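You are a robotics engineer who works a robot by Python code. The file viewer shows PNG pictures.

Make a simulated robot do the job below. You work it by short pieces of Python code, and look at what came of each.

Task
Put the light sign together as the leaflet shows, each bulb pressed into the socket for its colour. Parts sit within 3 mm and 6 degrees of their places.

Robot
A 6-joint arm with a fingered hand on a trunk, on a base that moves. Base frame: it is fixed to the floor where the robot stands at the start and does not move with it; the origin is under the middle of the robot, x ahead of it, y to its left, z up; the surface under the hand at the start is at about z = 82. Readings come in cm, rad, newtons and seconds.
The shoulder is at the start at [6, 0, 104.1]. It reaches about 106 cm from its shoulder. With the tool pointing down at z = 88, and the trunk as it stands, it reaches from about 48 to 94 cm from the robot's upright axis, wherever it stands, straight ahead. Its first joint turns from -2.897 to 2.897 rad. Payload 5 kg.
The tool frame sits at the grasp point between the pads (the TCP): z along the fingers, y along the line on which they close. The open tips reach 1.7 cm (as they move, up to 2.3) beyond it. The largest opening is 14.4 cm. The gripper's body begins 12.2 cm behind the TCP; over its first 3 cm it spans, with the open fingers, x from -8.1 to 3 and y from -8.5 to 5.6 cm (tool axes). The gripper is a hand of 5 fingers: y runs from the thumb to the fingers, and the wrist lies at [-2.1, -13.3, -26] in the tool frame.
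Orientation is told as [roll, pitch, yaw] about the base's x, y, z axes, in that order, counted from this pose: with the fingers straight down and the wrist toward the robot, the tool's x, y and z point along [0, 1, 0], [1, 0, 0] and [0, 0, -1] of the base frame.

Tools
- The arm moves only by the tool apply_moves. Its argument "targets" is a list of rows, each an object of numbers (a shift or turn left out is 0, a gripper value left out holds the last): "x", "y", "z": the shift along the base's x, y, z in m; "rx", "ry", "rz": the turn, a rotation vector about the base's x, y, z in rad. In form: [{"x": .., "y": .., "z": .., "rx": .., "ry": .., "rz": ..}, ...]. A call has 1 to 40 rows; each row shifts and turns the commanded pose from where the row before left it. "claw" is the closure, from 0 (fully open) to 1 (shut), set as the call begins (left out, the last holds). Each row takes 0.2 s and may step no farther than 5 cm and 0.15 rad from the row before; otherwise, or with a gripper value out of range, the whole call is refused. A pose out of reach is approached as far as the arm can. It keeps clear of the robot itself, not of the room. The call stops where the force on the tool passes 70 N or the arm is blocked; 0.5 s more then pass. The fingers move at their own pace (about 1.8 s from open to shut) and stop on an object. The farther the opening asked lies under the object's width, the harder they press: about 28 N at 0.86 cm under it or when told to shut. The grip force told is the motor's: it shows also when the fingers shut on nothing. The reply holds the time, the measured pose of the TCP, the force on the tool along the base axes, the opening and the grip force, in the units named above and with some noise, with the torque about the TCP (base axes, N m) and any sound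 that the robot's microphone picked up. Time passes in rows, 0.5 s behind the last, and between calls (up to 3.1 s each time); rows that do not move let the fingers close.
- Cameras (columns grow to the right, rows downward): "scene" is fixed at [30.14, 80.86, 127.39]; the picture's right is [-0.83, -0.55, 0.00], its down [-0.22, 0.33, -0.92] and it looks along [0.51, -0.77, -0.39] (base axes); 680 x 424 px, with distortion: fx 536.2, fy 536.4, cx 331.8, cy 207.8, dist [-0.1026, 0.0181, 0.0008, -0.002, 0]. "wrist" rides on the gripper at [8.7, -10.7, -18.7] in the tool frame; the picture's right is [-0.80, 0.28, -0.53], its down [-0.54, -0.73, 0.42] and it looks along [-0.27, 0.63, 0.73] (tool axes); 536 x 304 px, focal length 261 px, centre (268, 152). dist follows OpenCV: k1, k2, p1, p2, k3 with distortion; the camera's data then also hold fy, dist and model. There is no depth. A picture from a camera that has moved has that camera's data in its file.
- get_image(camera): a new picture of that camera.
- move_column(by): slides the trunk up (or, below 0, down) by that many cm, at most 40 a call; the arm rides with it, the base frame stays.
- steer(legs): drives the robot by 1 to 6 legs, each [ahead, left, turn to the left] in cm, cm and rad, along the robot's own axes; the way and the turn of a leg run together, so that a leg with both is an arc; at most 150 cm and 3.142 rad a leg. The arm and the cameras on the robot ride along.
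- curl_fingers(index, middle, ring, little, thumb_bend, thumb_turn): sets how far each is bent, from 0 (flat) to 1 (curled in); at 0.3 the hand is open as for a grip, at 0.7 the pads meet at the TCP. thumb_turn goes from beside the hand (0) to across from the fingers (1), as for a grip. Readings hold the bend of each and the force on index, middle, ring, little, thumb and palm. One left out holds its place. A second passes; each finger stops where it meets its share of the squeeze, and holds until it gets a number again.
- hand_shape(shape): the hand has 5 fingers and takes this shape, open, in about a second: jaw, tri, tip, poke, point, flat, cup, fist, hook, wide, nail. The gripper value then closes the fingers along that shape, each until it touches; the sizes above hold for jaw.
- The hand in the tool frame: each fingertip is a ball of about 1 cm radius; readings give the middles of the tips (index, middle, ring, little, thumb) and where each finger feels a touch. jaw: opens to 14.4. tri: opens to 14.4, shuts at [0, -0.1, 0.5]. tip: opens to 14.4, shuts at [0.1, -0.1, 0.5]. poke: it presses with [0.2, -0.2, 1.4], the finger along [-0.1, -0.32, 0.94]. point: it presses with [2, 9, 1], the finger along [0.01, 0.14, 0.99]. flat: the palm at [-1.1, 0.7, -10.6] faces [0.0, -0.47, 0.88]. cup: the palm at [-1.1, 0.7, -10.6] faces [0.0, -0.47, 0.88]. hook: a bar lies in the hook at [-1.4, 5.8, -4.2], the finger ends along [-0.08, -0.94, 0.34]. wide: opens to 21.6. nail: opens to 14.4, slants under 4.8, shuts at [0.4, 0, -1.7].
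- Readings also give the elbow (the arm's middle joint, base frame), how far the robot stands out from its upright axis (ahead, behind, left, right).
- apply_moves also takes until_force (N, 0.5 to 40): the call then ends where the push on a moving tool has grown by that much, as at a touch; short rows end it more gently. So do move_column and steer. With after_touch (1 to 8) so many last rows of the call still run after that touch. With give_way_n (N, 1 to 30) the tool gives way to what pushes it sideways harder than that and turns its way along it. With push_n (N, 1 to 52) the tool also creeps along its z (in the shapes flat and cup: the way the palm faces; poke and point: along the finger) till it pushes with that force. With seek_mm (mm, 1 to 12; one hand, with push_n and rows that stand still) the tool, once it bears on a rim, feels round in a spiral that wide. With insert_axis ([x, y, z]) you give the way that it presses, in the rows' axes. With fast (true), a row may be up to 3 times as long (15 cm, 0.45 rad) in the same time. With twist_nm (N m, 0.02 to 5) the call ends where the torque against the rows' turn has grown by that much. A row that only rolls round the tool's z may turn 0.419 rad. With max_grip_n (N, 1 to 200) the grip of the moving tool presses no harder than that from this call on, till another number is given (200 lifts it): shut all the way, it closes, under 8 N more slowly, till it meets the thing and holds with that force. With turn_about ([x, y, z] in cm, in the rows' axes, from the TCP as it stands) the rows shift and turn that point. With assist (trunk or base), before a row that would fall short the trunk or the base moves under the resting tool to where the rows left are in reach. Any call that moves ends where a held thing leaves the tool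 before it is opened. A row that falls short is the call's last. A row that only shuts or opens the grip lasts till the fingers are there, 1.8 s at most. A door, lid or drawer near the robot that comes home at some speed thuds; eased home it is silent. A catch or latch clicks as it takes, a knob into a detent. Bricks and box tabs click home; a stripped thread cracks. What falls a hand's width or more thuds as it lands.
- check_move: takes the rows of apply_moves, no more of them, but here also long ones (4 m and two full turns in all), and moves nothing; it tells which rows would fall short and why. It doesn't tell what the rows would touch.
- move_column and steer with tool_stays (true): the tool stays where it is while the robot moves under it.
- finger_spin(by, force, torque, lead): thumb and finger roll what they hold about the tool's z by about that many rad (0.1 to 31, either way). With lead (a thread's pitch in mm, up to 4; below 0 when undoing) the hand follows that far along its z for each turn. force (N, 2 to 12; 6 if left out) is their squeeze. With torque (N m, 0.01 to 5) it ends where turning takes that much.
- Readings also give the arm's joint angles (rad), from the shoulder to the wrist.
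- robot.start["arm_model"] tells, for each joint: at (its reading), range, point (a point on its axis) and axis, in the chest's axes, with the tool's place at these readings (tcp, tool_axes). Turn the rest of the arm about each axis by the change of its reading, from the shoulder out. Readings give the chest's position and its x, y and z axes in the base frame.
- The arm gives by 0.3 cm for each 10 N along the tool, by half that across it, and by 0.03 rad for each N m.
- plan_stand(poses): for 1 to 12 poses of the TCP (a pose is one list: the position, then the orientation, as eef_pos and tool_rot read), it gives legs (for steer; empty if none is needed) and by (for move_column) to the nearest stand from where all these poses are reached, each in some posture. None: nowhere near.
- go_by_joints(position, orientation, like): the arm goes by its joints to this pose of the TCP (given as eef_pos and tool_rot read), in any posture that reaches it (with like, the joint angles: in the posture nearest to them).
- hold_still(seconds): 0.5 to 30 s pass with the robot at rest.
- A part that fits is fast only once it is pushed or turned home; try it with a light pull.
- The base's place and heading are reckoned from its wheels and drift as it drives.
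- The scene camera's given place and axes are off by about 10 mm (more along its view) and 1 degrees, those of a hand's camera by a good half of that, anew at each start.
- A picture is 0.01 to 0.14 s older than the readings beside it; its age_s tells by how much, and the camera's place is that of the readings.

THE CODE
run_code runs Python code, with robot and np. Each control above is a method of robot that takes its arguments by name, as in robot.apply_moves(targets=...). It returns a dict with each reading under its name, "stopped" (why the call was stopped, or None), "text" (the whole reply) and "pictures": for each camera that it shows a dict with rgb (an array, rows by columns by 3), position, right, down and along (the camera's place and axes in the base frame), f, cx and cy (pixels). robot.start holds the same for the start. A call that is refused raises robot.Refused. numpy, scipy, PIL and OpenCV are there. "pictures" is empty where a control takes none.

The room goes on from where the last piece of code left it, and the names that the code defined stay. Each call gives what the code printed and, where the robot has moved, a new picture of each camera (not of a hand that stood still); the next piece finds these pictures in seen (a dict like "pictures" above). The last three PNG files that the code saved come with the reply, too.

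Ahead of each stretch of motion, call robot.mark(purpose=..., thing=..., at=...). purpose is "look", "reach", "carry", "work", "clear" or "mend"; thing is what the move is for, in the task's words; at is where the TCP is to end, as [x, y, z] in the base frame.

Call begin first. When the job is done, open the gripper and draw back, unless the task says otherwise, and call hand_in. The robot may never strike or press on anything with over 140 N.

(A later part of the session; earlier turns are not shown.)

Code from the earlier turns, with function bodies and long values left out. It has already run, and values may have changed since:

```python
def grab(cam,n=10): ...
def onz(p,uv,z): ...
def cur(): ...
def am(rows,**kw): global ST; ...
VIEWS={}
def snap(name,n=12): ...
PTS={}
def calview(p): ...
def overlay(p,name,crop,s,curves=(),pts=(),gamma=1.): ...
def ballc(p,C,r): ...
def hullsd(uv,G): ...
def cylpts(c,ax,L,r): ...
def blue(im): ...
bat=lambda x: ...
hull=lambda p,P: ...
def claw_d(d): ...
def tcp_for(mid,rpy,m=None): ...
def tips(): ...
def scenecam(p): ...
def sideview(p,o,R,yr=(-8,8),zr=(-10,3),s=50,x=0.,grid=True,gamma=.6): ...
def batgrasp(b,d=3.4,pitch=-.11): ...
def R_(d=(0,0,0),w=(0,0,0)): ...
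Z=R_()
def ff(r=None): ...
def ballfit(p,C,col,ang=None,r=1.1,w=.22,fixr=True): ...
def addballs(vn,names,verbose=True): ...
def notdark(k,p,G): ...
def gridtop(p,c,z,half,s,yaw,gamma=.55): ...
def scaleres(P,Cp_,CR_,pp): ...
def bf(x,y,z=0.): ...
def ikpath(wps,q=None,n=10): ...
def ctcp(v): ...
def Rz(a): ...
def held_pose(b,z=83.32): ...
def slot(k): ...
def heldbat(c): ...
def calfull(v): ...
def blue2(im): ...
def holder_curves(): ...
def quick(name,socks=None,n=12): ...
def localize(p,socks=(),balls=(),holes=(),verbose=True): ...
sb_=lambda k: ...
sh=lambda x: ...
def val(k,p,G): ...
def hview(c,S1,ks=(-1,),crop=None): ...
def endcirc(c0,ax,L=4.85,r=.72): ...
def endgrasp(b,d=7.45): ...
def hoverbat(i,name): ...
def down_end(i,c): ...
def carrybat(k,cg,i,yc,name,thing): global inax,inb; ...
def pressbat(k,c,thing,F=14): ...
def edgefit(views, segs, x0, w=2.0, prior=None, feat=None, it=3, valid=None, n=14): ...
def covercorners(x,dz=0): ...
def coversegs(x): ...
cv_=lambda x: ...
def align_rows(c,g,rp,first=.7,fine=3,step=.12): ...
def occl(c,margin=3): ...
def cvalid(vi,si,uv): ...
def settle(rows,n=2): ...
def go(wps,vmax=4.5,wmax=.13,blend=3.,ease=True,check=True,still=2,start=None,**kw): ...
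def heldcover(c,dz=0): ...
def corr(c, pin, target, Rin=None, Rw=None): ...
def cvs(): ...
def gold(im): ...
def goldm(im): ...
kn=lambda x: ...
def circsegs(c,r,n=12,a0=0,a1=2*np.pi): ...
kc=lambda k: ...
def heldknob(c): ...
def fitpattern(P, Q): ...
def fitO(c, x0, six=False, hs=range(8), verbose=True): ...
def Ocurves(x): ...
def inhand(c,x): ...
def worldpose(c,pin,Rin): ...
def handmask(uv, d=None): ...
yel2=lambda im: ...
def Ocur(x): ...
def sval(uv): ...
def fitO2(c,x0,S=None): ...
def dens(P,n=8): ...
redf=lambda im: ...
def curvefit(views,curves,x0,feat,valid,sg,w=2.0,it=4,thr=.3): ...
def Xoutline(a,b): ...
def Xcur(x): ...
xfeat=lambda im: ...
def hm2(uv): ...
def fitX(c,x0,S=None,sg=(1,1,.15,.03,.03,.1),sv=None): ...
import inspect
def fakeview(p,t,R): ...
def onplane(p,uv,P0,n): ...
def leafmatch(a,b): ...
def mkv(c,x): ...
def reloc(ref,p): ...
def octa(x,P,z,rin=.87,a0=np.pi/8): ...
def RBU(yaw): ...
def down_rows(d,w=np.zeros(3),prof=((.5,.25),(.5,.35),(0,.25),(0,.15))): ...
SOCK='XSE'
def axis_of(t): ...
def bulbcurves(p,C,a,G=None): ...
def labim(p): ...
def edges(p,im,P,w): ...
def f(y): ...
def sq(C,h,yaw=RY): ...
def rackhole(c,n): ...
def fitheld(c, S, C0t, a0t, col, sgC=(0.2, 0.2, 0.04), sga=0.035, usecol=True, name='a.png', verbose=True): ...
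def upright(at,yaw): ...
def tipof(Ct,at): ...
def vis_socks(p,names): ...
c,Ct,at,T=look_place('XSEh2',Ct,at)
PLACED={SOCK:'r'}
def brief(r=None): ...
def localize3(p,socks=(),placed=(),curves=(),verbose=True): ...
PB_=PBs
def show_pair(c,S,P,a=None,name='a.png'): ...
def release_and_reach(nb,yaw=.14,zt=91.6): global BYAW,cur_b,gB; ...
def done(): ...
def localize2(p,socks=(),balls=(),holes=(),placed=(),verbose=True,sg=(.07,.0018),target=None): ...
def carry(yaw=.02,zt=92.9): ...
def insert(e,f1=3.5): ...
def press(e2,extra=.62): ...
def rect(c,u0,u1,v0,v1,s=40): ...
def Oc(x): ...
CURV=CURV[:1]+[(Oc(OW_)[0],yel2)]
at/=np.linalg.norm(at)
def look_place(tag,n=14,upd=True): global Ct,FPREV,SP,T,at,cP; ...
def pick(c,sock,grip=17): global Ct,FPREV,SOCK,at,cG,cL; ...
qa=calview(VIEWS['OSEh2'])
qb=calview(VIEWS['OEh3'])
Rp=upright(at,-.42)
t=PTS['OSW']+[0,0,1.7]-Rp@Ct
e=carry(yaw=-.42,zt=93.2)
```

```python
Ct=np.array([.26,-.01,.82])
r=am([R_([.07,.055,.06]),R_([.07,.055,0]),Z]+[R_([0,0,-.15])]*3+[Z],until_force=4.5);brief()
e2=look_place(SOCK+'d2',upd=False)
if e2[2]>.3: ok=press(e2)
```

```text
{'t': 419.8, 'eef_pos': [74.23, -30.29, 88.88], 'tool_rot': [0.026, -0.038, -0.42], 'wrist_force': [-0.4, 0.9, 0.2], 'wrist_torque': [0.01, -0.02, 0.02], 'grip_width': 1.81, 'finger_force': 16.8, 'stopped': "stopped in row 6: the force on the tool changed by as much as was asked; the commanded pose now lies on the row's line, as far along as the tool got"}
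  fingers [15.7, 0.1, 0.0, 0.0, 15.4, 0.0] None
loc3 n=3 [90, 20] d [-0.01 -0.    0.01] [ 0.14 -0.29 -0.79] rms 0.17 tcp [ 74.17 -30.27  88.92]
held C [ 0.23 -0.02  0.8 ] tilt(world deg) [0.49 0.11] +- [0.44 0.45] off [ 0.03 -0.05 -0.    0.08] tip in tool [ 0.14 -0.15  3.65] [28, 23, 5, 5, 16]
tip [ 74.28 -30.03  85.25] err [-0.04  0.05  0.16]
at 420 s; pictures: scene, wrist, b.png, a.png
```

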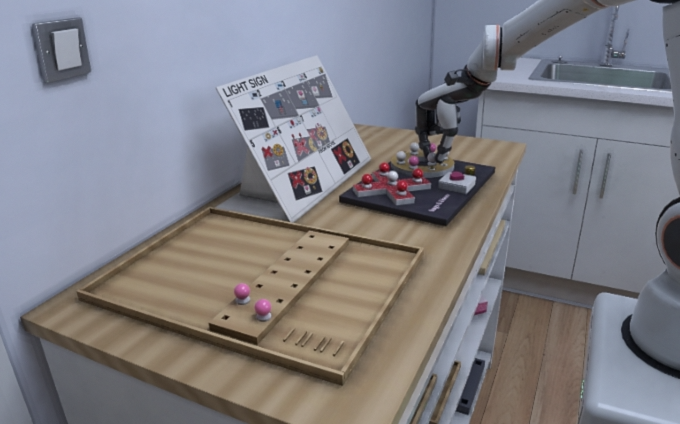

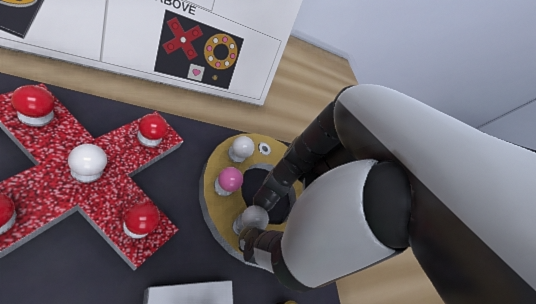

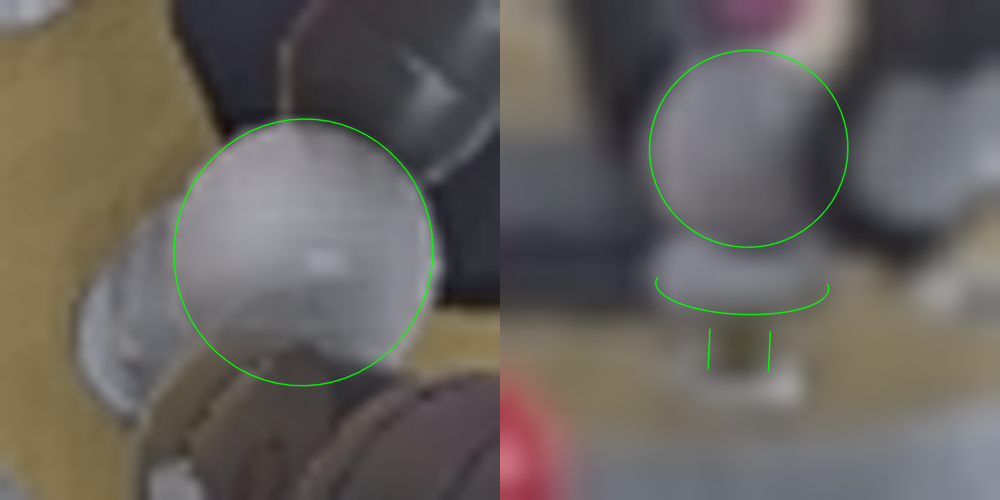

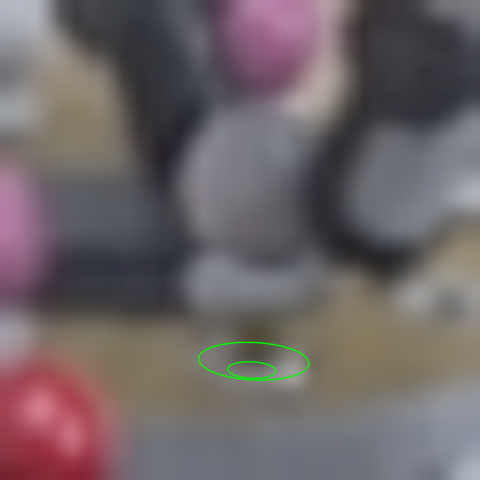

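```python
r=am([R_([-.018,.03,0])]*4+[Z]*3,push_n=2.5);ff()
e2=look_place(SOCK+'d3',upd=False)
```

```text
{'t': 421.4, 'eef_pos': [74.1, -30.11, 88.63], 'tool_rot': [0.026, -0.04, -0.42], 'wrist_force': [0.4, -0.5, 1.7], 'wrist_torque': [0.0, 0.0, 0.02], 'grip_width': 1.72, 'finger_force': 16.9, 'stopped': None}
{'bend': [0.66, 1.0, 1.0, 1.0, 0.65, 1.0], 'finger forces': [16.6, 0.0, 0.0, 0.0, 15.4, 0.0], 'fingertips': [[0.12, 1.67, 0.57], [-1.2, -0.29, -8.35], [-3.48, -0.59, -9.35], [-5.23, -0.91, -10.06], [0.0, -2.04, 0.42]], 'touch': [[0.16, 1.15, 0.67], None, None, None, [0.11, -1.31, 0.61]]}
EXTRA ['mean force: [1.35, -0.85, 1.91]', 'touch: [[0.16, 1.15, 0.67], -, -, -, [0.11, -1.31, 0.61]]']
loc3 n=3 [91, 20] d [ 0.05 -0.04  0.03] [ 0.25 -0.5  -1.33] rms 0.22 tcp [ 74.17 -30.15  88.66]
held C [ 0.21 -0.03  0.8 ] tilt(world deg) [0.21 0.07] +- [0.44 0.46] off [ 0.12 -0.03  0.    0.06] tip in tool [ 0.13 -0.16  3.65] [28, 21, 3, 5, 11]
tip [ 74.28 -29.92  84.99] err [-0.04 -0.06  0.42]
at 421 s; pictures: scene, wrist, b.png, a.png
```

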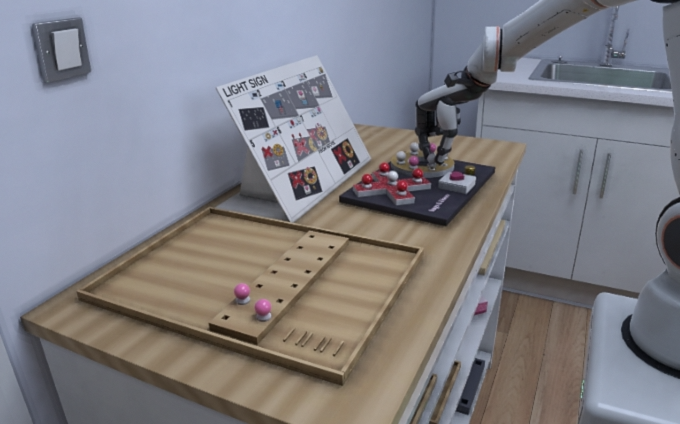

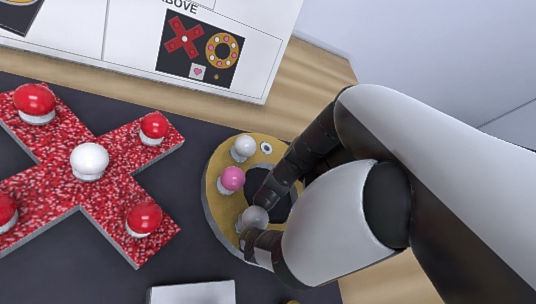

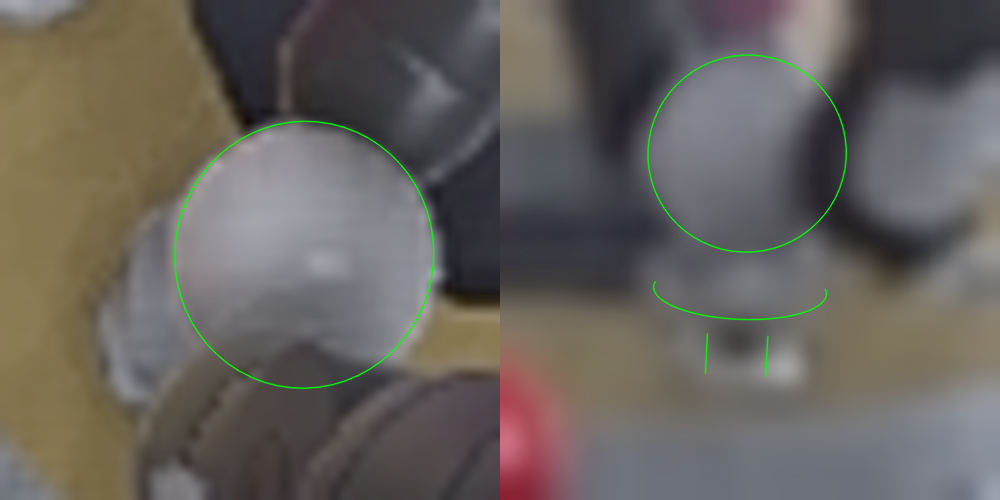

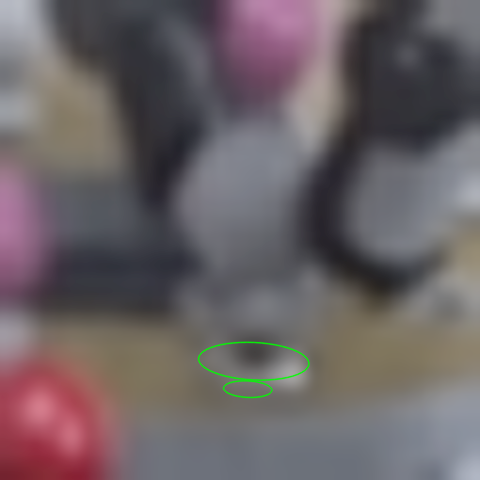

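```python
ok=press(e2,extra=.66)
```

```text
{'t': 423.1, 'eef_pos': [74.2, -30.05, 87.79], 'tool_rot': [0.025, -0.044, -0.422], 'wrist_force': [0.1, -1.5, 12.5], 'wrist_torque': [0.02, 0.02, -0.01], 'grip_width': 1.73, 'finger_force': 16.8, 'stopped': None}
  fingers [19.6, 0.0, 0.0, 0.1, 18.8, 0.0] snap
loc3 n=3 [89, 18] d [ 0.04 -0.06  0.05] [ 0.11 -0.43 -1.08] rms 0.16 tcp [ 74.19 -30.15  87.82]
seat in tool [ 0.15 -0.06  0.7 ] held [ 0.26 -0.01  0.82]
SNAPPED
at 423 s; pictures: scene, wrist, a.png
```

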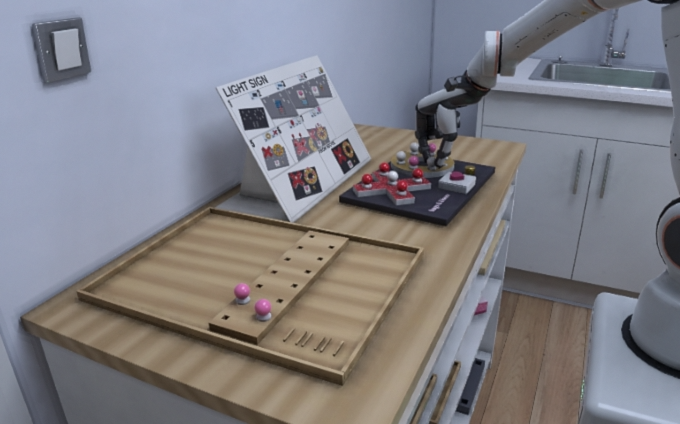

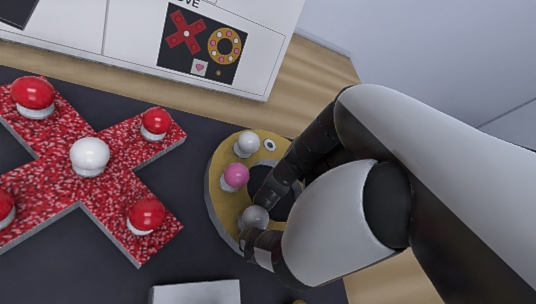

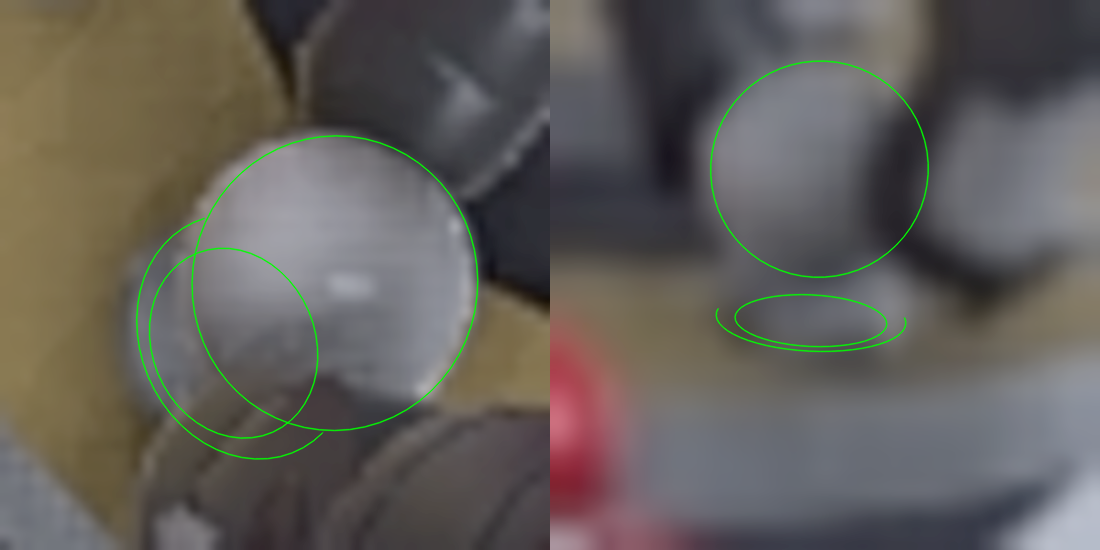

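```python
MIDB=np.array([0.05,0.0,0.71])
c=release_and_reach('f1',zt=91.8)
pick(c,'ON')
```

```text
{'t': 424.4, 'eef_pos': [74.09, -30.1, 89.86], 'tool_rot': [0.026, -0.036, -0.42], 'wrist_force': [-0.1, 0.8, -0.6], 'wrist_torque': [-0.01, -0.01, -0.01], 'grip_width': 3.73, 'finger_force': 0.0, 'stopped': None}
{'t': 429.0, 'eef_pos': [77.23, 32.73, 88.72], 'tool_rot': [0.003, -0.043, 0.143], 'wrist_force': [0.2, -0.2, 0.0], 'wrist_torque': [0.01, -0.02, 0.02], 'grip_width': 3.76, 'finger_force': 0.0, 'stopped': None}
  fingers [0.1, 0.0, 0.1, 0.0, 0.0, 0.0] None
  target fit r 1.14 e 0.013
loc n=4 d [ 0.07 -0.08  0.06] [-0.3  -0.28 -0.08] rms 0.11 tcp [77.31 32.66 88.76]
to go [ 0.07 -0.09 -2.39]
{'t': 430.5, 'eef_pos': [77.5, 32.28, 86.14], 'tool_rot': [0.003, -0.043, 0.141], 'wrist_force': [-0.3, 0.9, 0.5], 'wrist_torque': [-0.01, 0.0, 0.02], 'grip_width': 3.76, 'finger_force': 0.1, 'stopped': None}
  target fit r 1.16 e 0.013
loc n=4 d [ 0.01 -0.02  0.11] [-0.22 -0.13  0.16] rms 0.11 tcp [77.46 32.27 86.27]
trim [-0.09  0.31  0.1 ]
{'t': 432.0, 'eef_pos': [77.32, 32.57, 86.3], 'tool_rot': [0.001, -0.043, 0.141], 'wrist_force': [-0.5, 0.2, -0.4], 'wrist_torque': [0.01, 0.01, 0.0], 'grip_width': 1.95, 'finger_force': 17.3, 'stopped': None}
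  fingers [13.8, 0.1, 0.0, 0.1, 14.3, 0.0] None
loc n=3 d [ 0.07 -0.01  0.07] [-0.37  0.06  0.74] rms 0.09 tcp [77.38 32.6  86.36]
bulb in tool [ 0.02 -0.01  0.71]
held C [ 0.07 -0.05  0.71] tilt(world deg) [-0.04 -0.55] +- [1.09 0.98] off [0.   0.   0.15 0.  ] tip in tool [ 0.09 -0.17  3.55] [26, 11]
{'t': 433.5, 'eef_pos': [77.42, 31.68, 91.83], 'tool_rot': [0.003, -0.043, 0.141], 'wrist_force': [-0.2, -0.3, -0.2], 'wrist_torque': [0.01, -0.01, -0.03], 'grip_width': 1.91, 'finger_force': 8.4, 'stopped': None}
  fingers [6.6, 0.0, 0.0, 0.0, 6.8, 0.1] None
loc n=3 d [0.01 0.06 0.05] [ 0.24 -0.12  0.32] rms 0.10 tcp [77.35 31.75 91.98]
held C [ 0.03 -0.12  0.71] tilt(world deg) [-1.25  0.46] +- [1.04 0.98] off [-0.24  0.18 -0.33 -0.  ] tip in tool [-0.01 -0.19  3.56] [27, 13, 24, 5, 4, 11]
tip by grip [-0.   -0.2   3.56] by fit [-0.01 -0.24  3.56] tilt deg [-0.86  0.58]
at 433 s; pictures: scene, wrist, b.png, a.png
```

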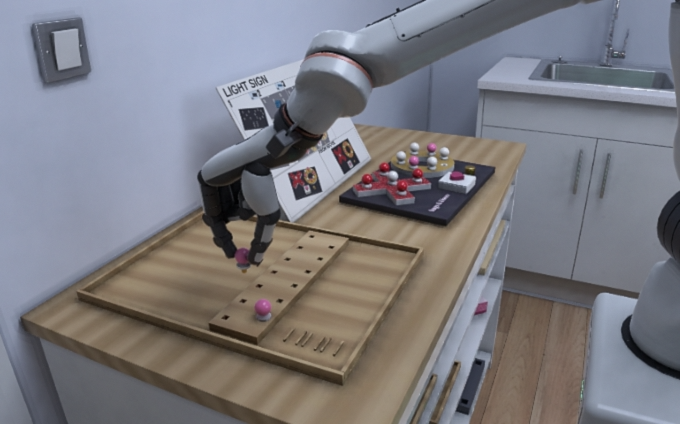

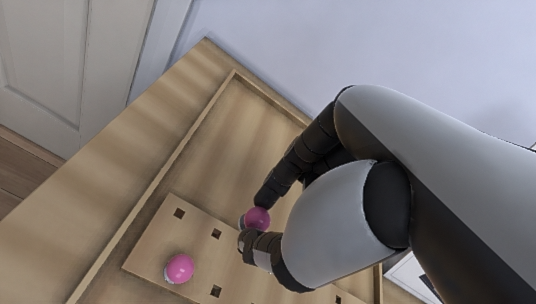

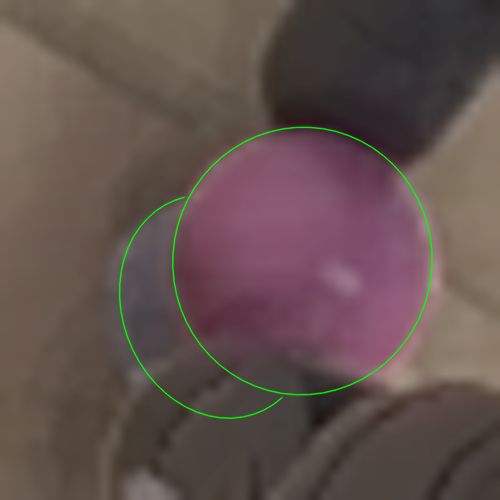

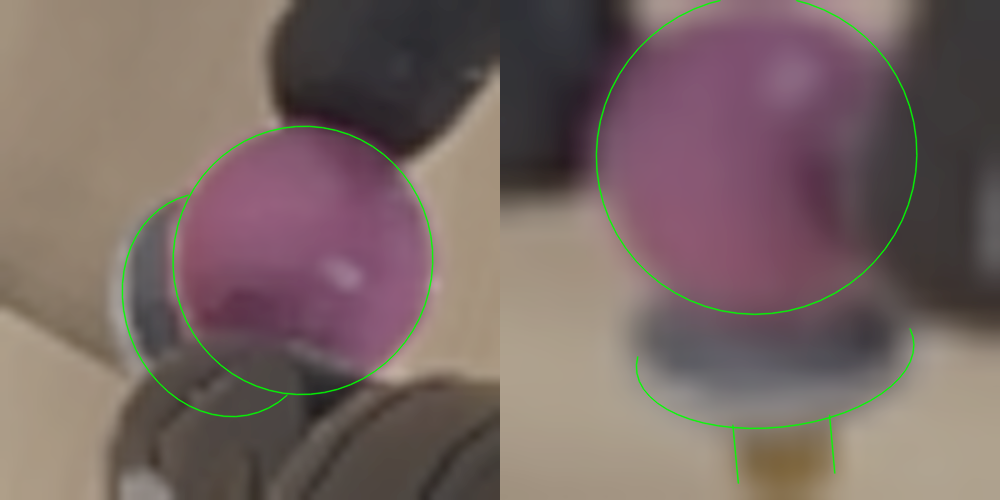

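```python
e=carry(yaw=.02,zt=93.2)
```

```text
{'t': 438.2, 'eef_pos': [83.94, -33.36, 90.0], 'tool_rot': [0.006, -0.033, 0.021], 'wrist_force': [0.0, -0.2, 0.3], 'wrist_torque': [0.02, -0.01, -0.01], 'grip_width': 2.06, 'finger_force': 8.3, 'stopped': None}
  fingers [6.2, 0.0, 0.1, 0.0, 6.3, 0.0] None
loc3 n=2 [58, 14] d [ 0.   -0.01  0.06] [ 0.61  0.08 -0.21] rms 0.16 tcp [ 83.98 -33.35  90.07]
held C [ 0.02 -0.09  0.69] tilt(world deg) [-0.12  0.46] +- [0.45 0.46] off [ 0.08  0.01  0.   -0.29] tip in tool [-0.02 -0.18  3.53] [28, 25, 3, 1, 13]
tip [ 83.91 -33.33  86.51] err [-0.04 -0.38 -1.09]
{'t': 439.1, 'eef_pos': [83.96, -33.53, 89.14], 'tool_rot': [0.006, -0.033, 0.022], 'wrist_force': [0.5, 0.3, -0.3], 'wrist_torque': [0.02, -0.02, 0.02], 'grip_width': 2.06, 'finger_force': 7.7, 'stopped': None}
  fingers [6.1, 0.0, 0.0, 0.0, 6.4, 0.0] None
loc3 n=2 [59, 14] d [ 0.04 -0.05  0.05] [ 0.49 -0.28 -0.48] rms 0.18 tcp [ 83.98 -33.66  89.15]
held C [ 0.03 -0.07  0.69] tilt(world deg) [-0.23  0.38] +- [0.45 0.46] off [ 0.1  -0.03  0.   -0.28] tip in tool [-0.01 -0.16  3.54] [27, 25, 0, 3, 8]
tip [ 83.92 -33.64  85.59] err [-0.05 -0.07 -0.17]
{'t': 439.8, 'eef_pos': [83.85, -33.87, 88.84], 'tool_rot': [0.007, -0.034, 0.022], 'wrist_force': [0.0, 0.7, -0.9], 'wrist_torque': [-0.03, 0.0, -0.02], 'grip_width': 2.06, 'finger_force': 7.4, 'stopped': None}
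  fingers [6.1, 0.1, 0.0, 0.1, 6.4, 0.0] None
loc3 n=2 [59, 13] d [-0.04 -0.02  0.05] [ 0.78 -0.36 -0.2 ] rms 0.27 tcp [ 83.82 -33.8   88.94]
held C [ 0.04 -0.07  0.69] tilt(world deg) [-0.15  0.36] +- [0.45 0.46] off [ 0.14  0.03  0.   -0.37] tip in tool [-0.   -0.16  3.54] [27, 25, 3, 2, 8]
tip [ 83.77 -33.78  85.38] err [0.1  0.07 0.04]
at 440 s; pictures: scene, wrist, b.png, a.png
```

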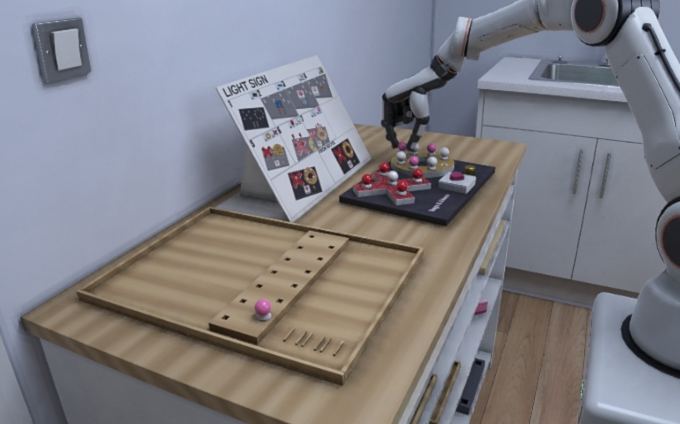

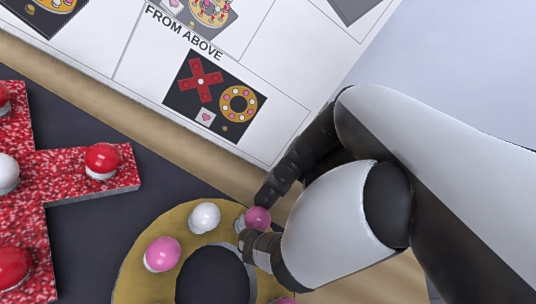

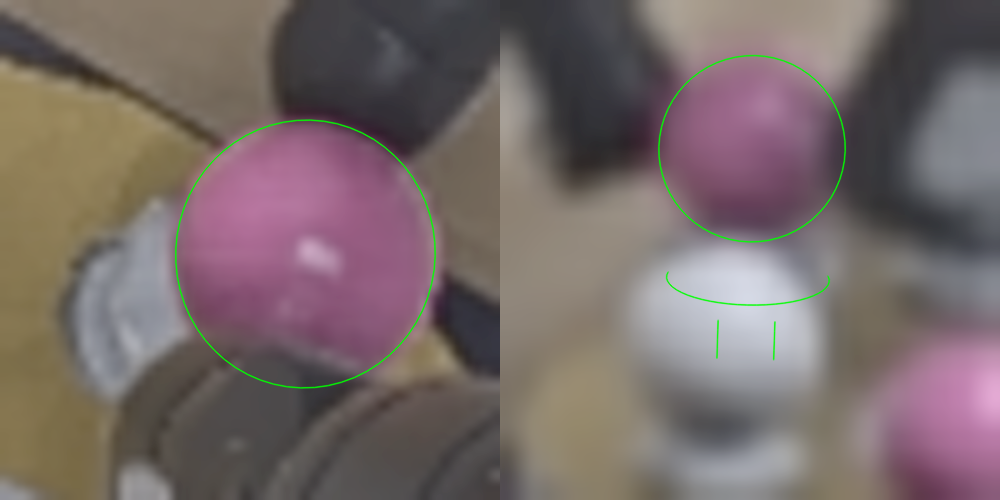

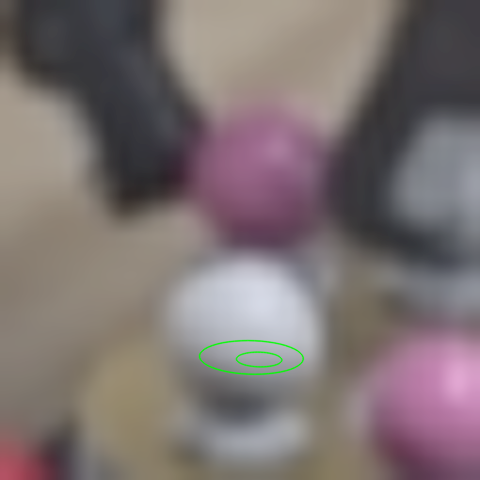

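```python
robot.mark(purpose='work',thing='pink bulb',at=[83.9,-33.75,87.8])
r=am([R_([.075,.05,0]),Z]+[R_([0,0,-.17])]*3+[Z],until_force=4.5);brief()
e2=look_place(SOCK+'d',upd=False)
if e2[2]>.3: ok=press(e2)
```

```text
{'t': 441.5, 'eef_pos': [84.01, -33.83, 88.41], 'tool_rot': [0.007, -0.034, 0.022], 'wrist_force': [-0.6, 0.2, 2.6], 'wrist_torque': [0.03, 0.01, 0.0], 'grip_width': 2.08, 'finger_force': 17.2, 'stopped': None}
  fingers [11.5, 0.1, 0.0, 0.1, 12.2, 0.0] None
loc3 n=2 [58, 13] d [-0.02  0.07 -0.  ] [ 0.09 -0.16 -0.58] rms 0.15 tcp [ 83.99 -33.78  88.54]
held C [ 0.03 -0.04  0.68] tilt(world deg) [-0.28  0.35] +- [0.45 0.46] off [-0.12  0.11  0.   -0.14] tip in tool [-0.01 -0.12  3.53] [28, 25, 0, 4, 9]
tip [ 83.98 -33.77  84.98] err [-0.11  0.06  0.44]
{'t': 443.2, 'eef_pos': [83.92, -33.67, 87.66], 'tool_rot': [0.011, -0.036, 0.02], 'wrist_force': [0.1, 1.2, 9.8], 'wrist_torque': [0.02, -0.01, -0.03], 'grip_width': 1.93, 'finger_force': 17.1, 'stopped': None}
  fingers [16.7, 0.0, 0.0, 0.0, 16.1, 0.1] snap
loc3 n=2 [57, 13] d [ 0.04 -0.01  0.05] [ 0.62 -0.3  -0.26] rms 0.20 tcp [ 83.94 -33.76  87.74]
seat in tool [ 0.04 -0.1   0.62] held [ 0.03 -0.05  0.71]
SNAPPED
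at 443 s; pictures: scene, wrist, b.png, a.png
```

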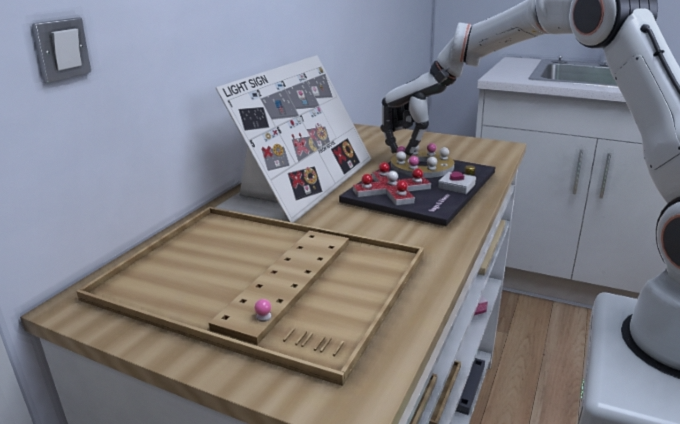

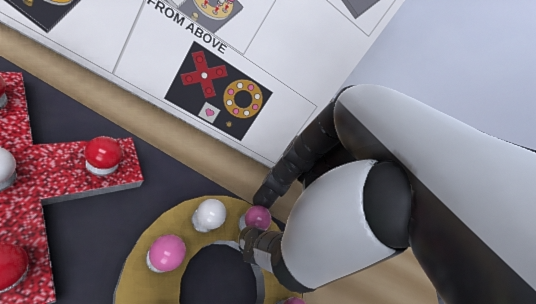

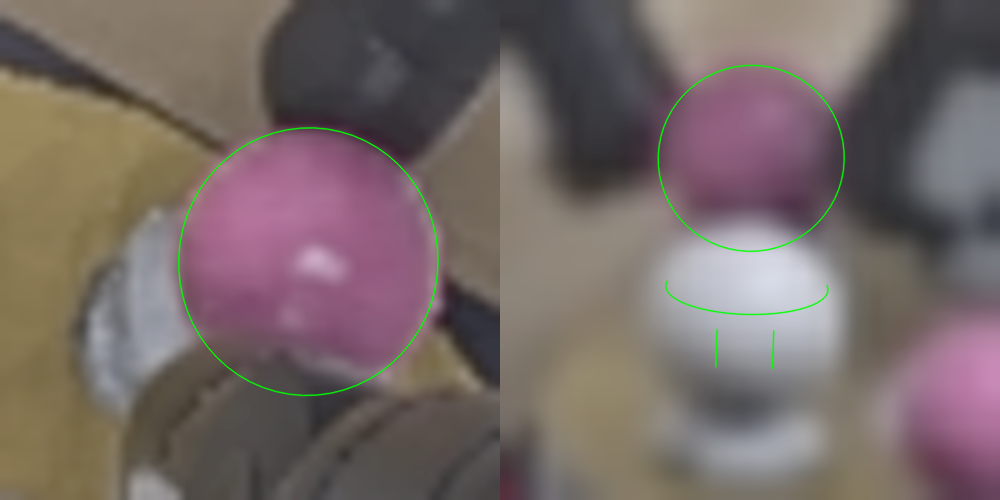

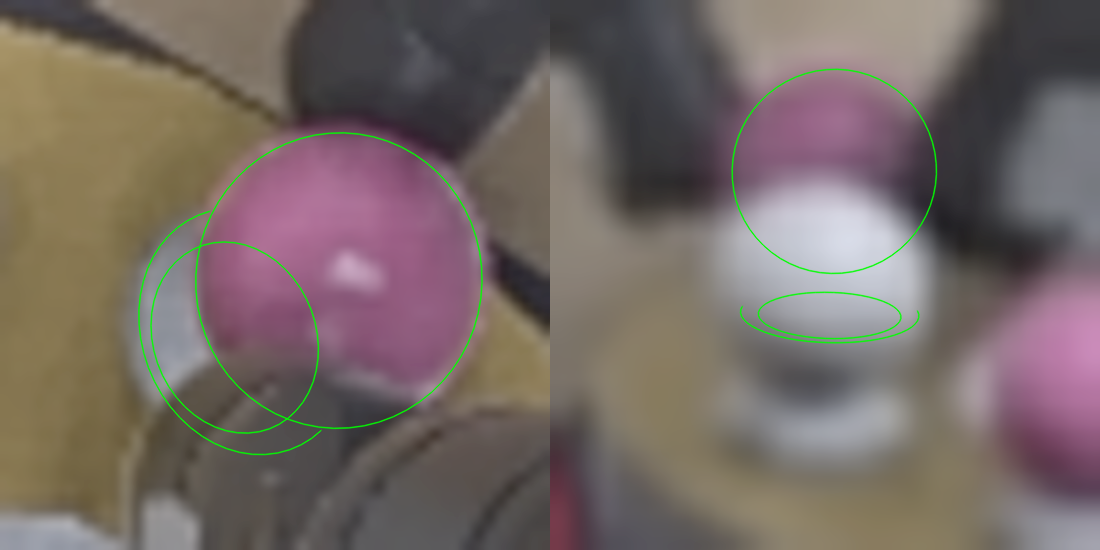

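```python
c=release_and_reach('n0',zt=91.9)
pick(c,'OS')
```

```text
{'t': 444.5, 'eef_pos': [83.77, -33.75, 89.87], 'tool_rot': [0.01, -0.033, 0.021], 'wrist_force': [0.7, -0.2, -0.1], 'wrist_torque': [0.01, 0.03, -0.03], 'grip_width': 3.82, 'finger_force': 0.1, 'stopped': None}
{'t': 449.2, 'eef_pos': [72.17, 34.07, 88.86], 'tool_rot': [0.001, -0.038, 0.141], 'wrist_force': [0.3, -0.5, 0.5], 'wrist_torque': [0.01, 0.0, 0.0], 'grip_width': 3.55, 'finger_force': 0.0, 'stopped': None}
  fingers [0.1, 0.1, 0.0, 0.0, 0.1, 0.1] None
  target fit r 1.15 e 0.013
loc n=3 d [-0.   -0.05  0.08] [-0.57 -0.61  0.34] rms 0.11 tcp [72.14 34.04 88.98]
to go [-0.03  0.09 -2.62]
{'t': 450.7, 'eef_pos': [72.31, 34.11, 86.3], 'tool_rot': [-0.001, -0.038, 0.143], 'wrist_force': [0.2, 0.3, -0.6], 'wrist_torque': [0.0, 0.03, -0.02], 'grip_width': 3.55, 'finger_force': 0.0, 'stopped': None}
  target fit r 1.16 e 0.012
loc n=3 d [-0.06 -0.02  0.  ] [ 0.25  0.2  -0.64] rms 0.06 tcp [72.19 34.04 86.36]
trim [-0.08  0.08  0.01]
{'t': 452.8, 'eef_pos': [72.09, 34.12, 86.21], 'tool_rot': [-0.001, -0.038, 0.141], 'wrist_force': [-0.5, 0.4, -0.6], 'wrist_torque': [0.01, 0.0, 0.01], 'grip_width': 1.93, 'finger_force': 16.8, 'stopped': None}
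  fingers [14.7, 0.1, 0.1, 0.0, 15.0, 0.0] None
loc n=2 d [-0.   -0.02  0.08] [-0.78 -0.33 -0.8 ] rms 0.05 tcp [72.01 34.09 86.32]
bulb in tool [0.07 0.11 0.67]
held C [0.14 0.08 0.67] tilt(world deg) [-0.37 -0.48] +- [1.06 0.98] off [0.   0.   0.04 0.  ] tip in tool [ 0.16 -0.01  3.52] [26, 14]
{'t': 454.2, 'eef_pos': [72.16, 33.11, 91.68], 'tool_rot': [0.001, -0.038, 0.143], 'wrist_force': [0.8, -0.5, -0.9], 'wrist_torque': [0.03, -0.01, 0.02], 'grip_width': 1.93, 'finger_force': 17.3, 'stopped': None}
  fingers [14.8, 0.0, 0.0, 0.0, 15.0, 0.0] None
loc n=1 d [0.04 0.   0.03] [ 0.08 -0.29 -0.1 ] rms 0.04 tcp [72.17 33.15 91.73]
held C [0.11 0.08 0.66] tilt(world deg) [-1.18  0.05] +- [0.99 0.97] off [ 0.26 -0.14 -0.45 -0.24] tip in tool [0.09 0.03 3.51] [26, 13, 24, 4, 3, 15]
tip by grip [ 0.06 -0.01  3.51] by fit [ 0.09 -0.02  3.51] tilt deg [-0.46  0.73]
at 454 s; pictures: scene, wrist, b.png, a.png
```

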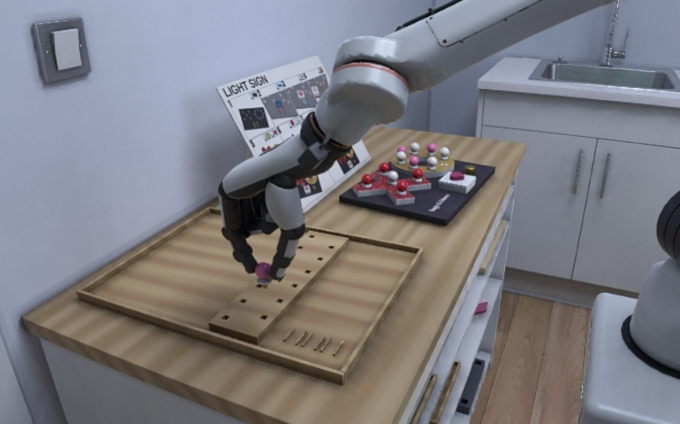

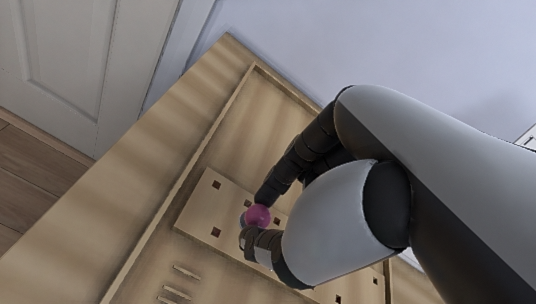

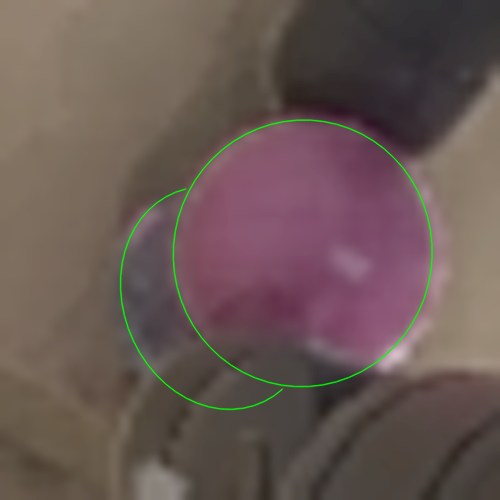

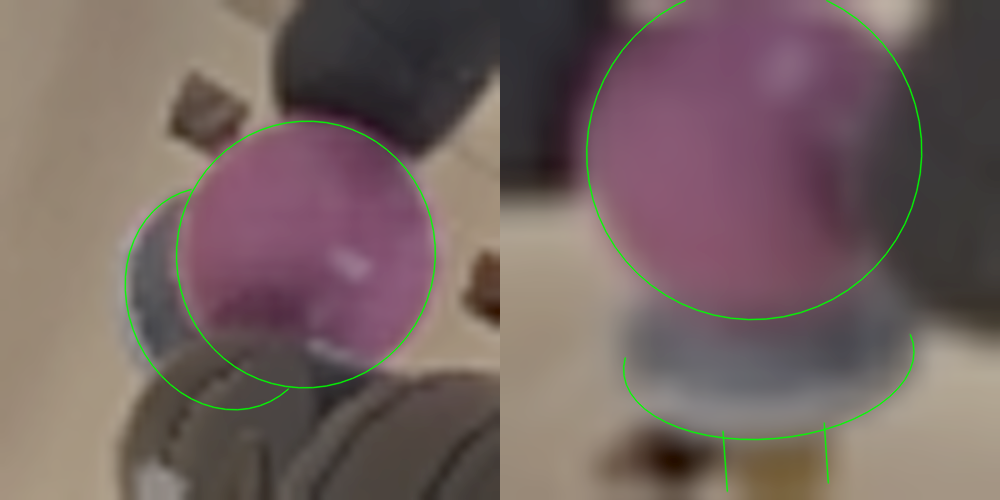

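```python
src=inspect.getsource(carry).replace("am([R_([e[0],e[1],min(e[2],-.1)]),Z,Z])","am([R_([e[0]*.75,e[1]*.75,min(e[2],-.1)]),Z,Z])")
exec(src)
e=carry(yaw=.02,zt=93.2)
```

```text
{'t': 458.8, 'eef_pos': [72.61, -33.86, 89.76], 'tool_rot': [0.015, -0.035, 0.014], 'wrist_force': [0.9, 0.3, -1.1], 'wrist_torque': [0.02, 0.01, 0.03], 'grip_width': 1.96, 'finger_force': 16.6, 'stopped': None}
  fingers [14.5, 0.1, 0.0, 0.1, 14.7, 0.1] None
loc3 n=4 [97, 18] d [0.06 0.06 0.05] [ 0.58  0.01 -0.53] rms 0.21 tcp [ 72.65 -33.83  89.82]
held C [0.1  0.14 0.64] tilt(world deg) [-0.11 -0.16] +- [0.43 0.45] off [ 0.42 -0.11  0.    0.19] tip in tool [0.06 0.05 3.49] [27, 25, 5, 5, 15]
tip [ 72.78 -33.71  86.32] err [-0.09 -0.26 -0.9 ]
{'t': 459.7, 'eef_pos': [72.58, -34.02, 89.2], 'tool_rot': [0.017, -0.035, 0.014], 'wrist_force': [-0.7, 0.0, -0.4], 'wrist_torque': [-0.04, 0.0, -0.02], 'grip_width': 1.98, 'finger_force': 16.9, 'stopped': None}
  fingers [15.3, 0.0, 0.0, 0.1, 15.4, 0.0] None
loc3 n=4 [99, 18] d [ 0.01  0.   -0.03] [-0.13  0.35 -0.55] rms 0.15 tcp [ 72.58 -34.01  89.2 ]
held C [0.1  0.18 0.64] tilt(world deg) [-0.11 -0.26] +- [0.43 0.45] off [0.11 0.1  0.   0.34] tip in tool [0.06 0.09 3.49] [28, 25, 5, 5, 9]
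tip [ 72.74 -33.88  85.69] err [-0.05 -0.09 -0.28]
{'t': 460.4, 'eef_pos': [72.57, -34.08, 88.93], 'tool_rot': [0.015, -0.035, 0.014], 'wrist_force': [0.9, 0.0, 0.1], 'wrist_torque': [-0.02, 0.0, 0.0], 'grip_width': 1.98, 'finger_force': 16.7, 'stopped': None}
  fingers [15.2, 0.1, 0.0, 0.0, 15.5, 0.0] None
loc3 n=4 [100, 18] d [0.02 0.04 0.05] [ 0.82 -0.01 -0.21] rms 0.17 tcp [ 72.5  -34.05  88.98]
held C [0.09 0.18 0.64] tilt(world deg) [-0.07 -0.16] +- [0.44 0.46] off [ 0.39 -0.1   0.    0.23] tip in tool [0.06 0.08 3.48] [28, 24, 3, 5, 16]
tip [ 72.66 -33.93  85.47] err [ 0.03 -0.05 -0.05]
at 460 s; pictures: scene, wrist, b.png, a.png
```

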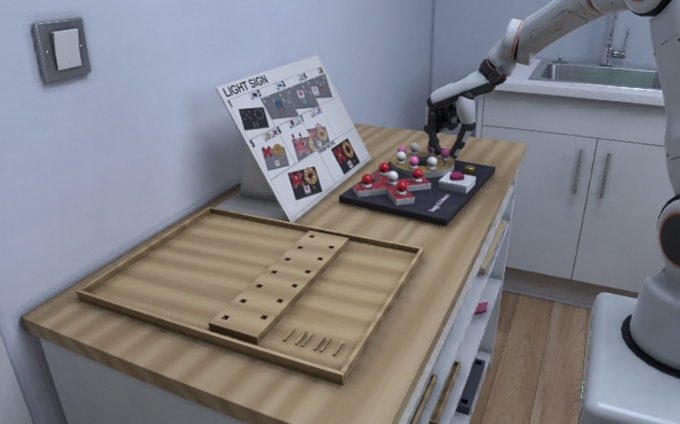

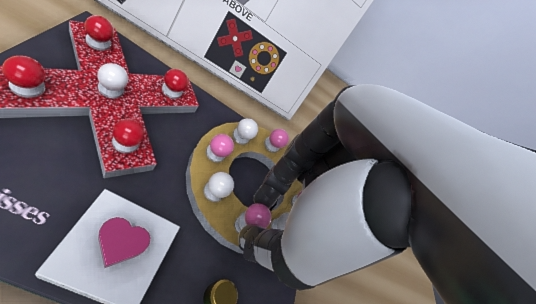

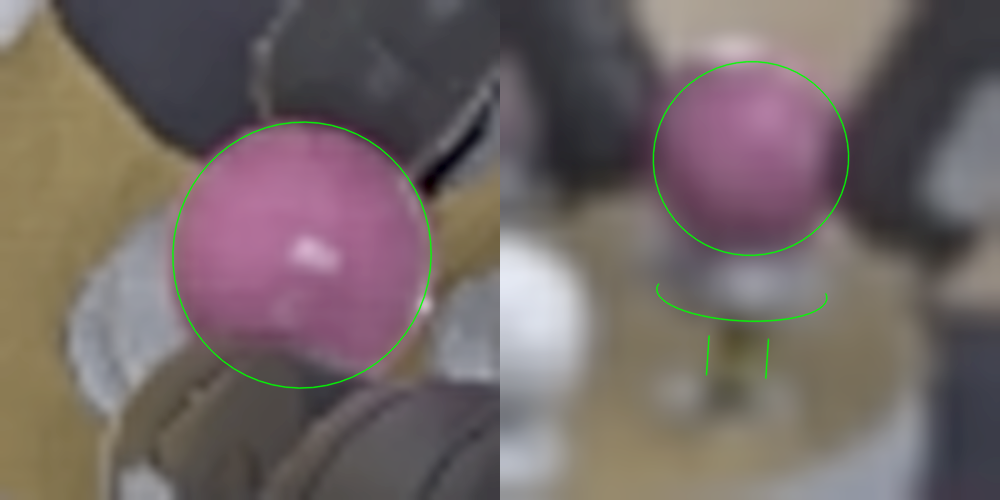

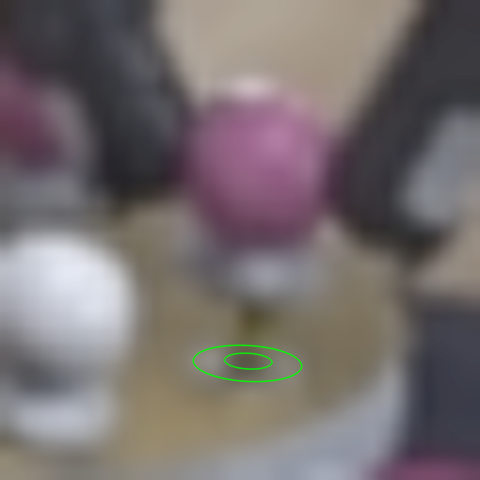

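```python
ok=insert(np.array([.04,-.02,e[2]-.05]),f1=4.5)
```

```text
{'t': 461.6, 'eef_pos': [72.58, -34.18, 88.24], 'tool_rot': [0.016, -0.036, 0.016], 'wrist_force': [0.0, 0.9, 2.9], 'wrist_torque': [0.02, -0.01, -0.02], 'grip_width': 1.98, 'finger_force': 16.7, 'stopped': None}
  fingers [16.7, 0.0, 0.1, 0.0, 15.8, 0.0] None
[]
loc3 n=4 [99, 18] d [0.08 0.04 0.13] [ 0.97 -0.26 -0.09] rms 0.20 tcp [ 72.64 -34.19  88.45]
held C [0.11 0.16 0.64] tilt(world deg) [-0.08 -0.18] +- [0.44 0.46] off [ 0.32 -0.51  0.    0.17] tip in tool [0.07 0.07 3.48] [28, 17, 5, 5, 12]
tip [ 72.8  -34.06  84.94] err [-0.11  0.09  0.47]
{'t': 463.4, 'eef_pos': [72.53, -34.11, 87.58], 'tool_rot': [0.014, -0.04, 0.015], 'wrist_force': [-1.8, 1.2, 12.1], 'wrist_torque': [0.02, 0.03, 0.01], 'grip_width': 2.03, 'finger_force': 16.8, 'stopped': None}
  fingers [18.3, 0.0, 0.1, 0.0, 19.7, 0.0] snap
loc3 n=4 [97, 18] d [ 0.03 -0.04  0.01] [ 0.82  0.31 -1.85] rms 0.19 tcp [ 72.6  -34.12  87.64]
seat in tool [0.14 0.07 0.53] held [0.1  0.11 0.66]
SNAPPED
at 463 s; pictures: scene, wrist, b.png, a.png
```

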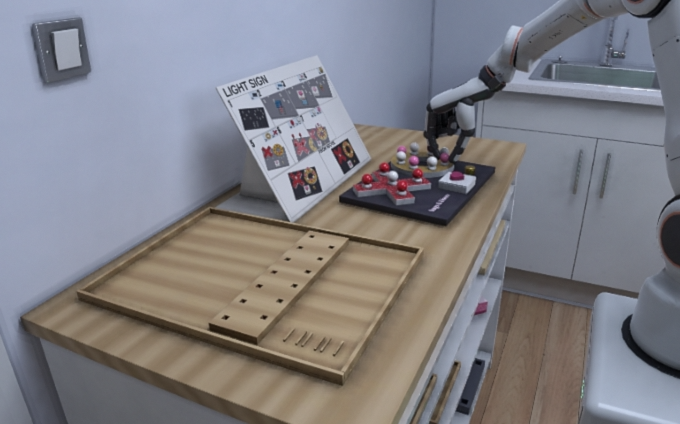

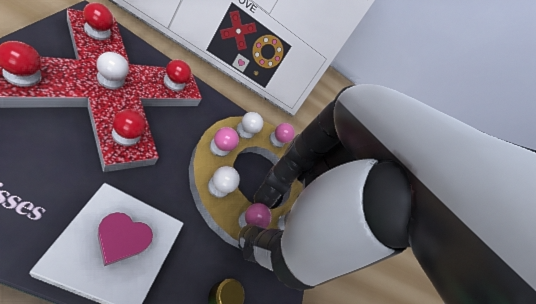

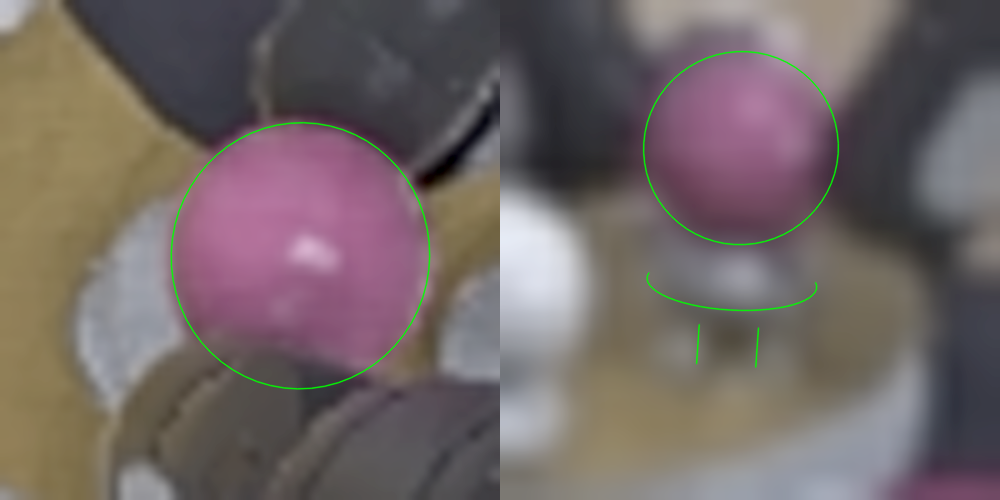

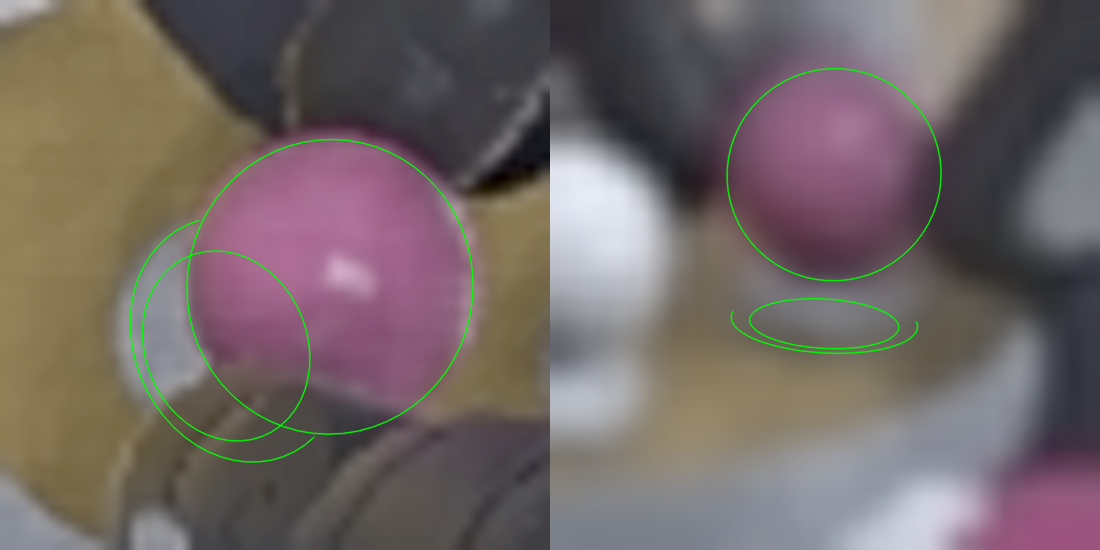

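```python
robot.mark(purpose='clear',thing='pink bulb',at=[66.,-40.,101.])
am([R_([0,0,.3]),R_([0,0,.2]),R_([0,0,.9]),R_([0,0,1.6]),R_([0,0,1.8])],claw=claw_d(5.7))
p1=cur()[0]
go([(p1+[-.5,-.3,3.5],None),((66.,-40.,101.),RBU(.02))],claw=0.0,blend=3);brief()
p=snap('final',24);c=localize3(p,placed=[n for n in PLACED if PLACED[n]!='r'],curves=CURV)
overlay(c,'a.png',(20,20,340,304),3.6,curves=[ballc(c,PB_[n],1.14) for n in PB_]);
S=grab('scene',24);sc=scenecam(S)
overlay(sc,'b.png',(330,125,510,235),6);
overlay(c,'c.png',(20,20,340,304),3.6);
```

```text
{'t': 464.8, 'eef_pos': [72.56, -34.06, 91.72], 'tool_rot': [0.016, -0.036, 0.017], 'wrist_force': [-0.5, 0.2, 0.3], 'wrist_torque': [-0.04, 0.03, 0.03], 'grip_width': 3.61, 'finger_force': 0.0, 'stopped': None}
{'t': 466.5, 'eef_pos': [66.03, -40.28, 100.94], 'tool_rot': [-0.004, -0.04, 0.017], 'wrist_force': [-0.6, 0.4, 0.7], 'wrist_torque': [0.01, 0.0, -0.03], 'grip_width': 13.59, 'finger_force': 0.0, 'stopped': None}
  fingers [0.0, 0.1, 0.0, 0.0, 0.0, 0.0] None
loc3 n=9 [114, 33] d [-0.02  0.06 -0.05] [ 0.46  0.97 -0.65] rms 0.14 tcp [ 65.97 -40.19 100.88]
at 470 s; pictures: scene, wrist, a.png, b.png, c.png
```

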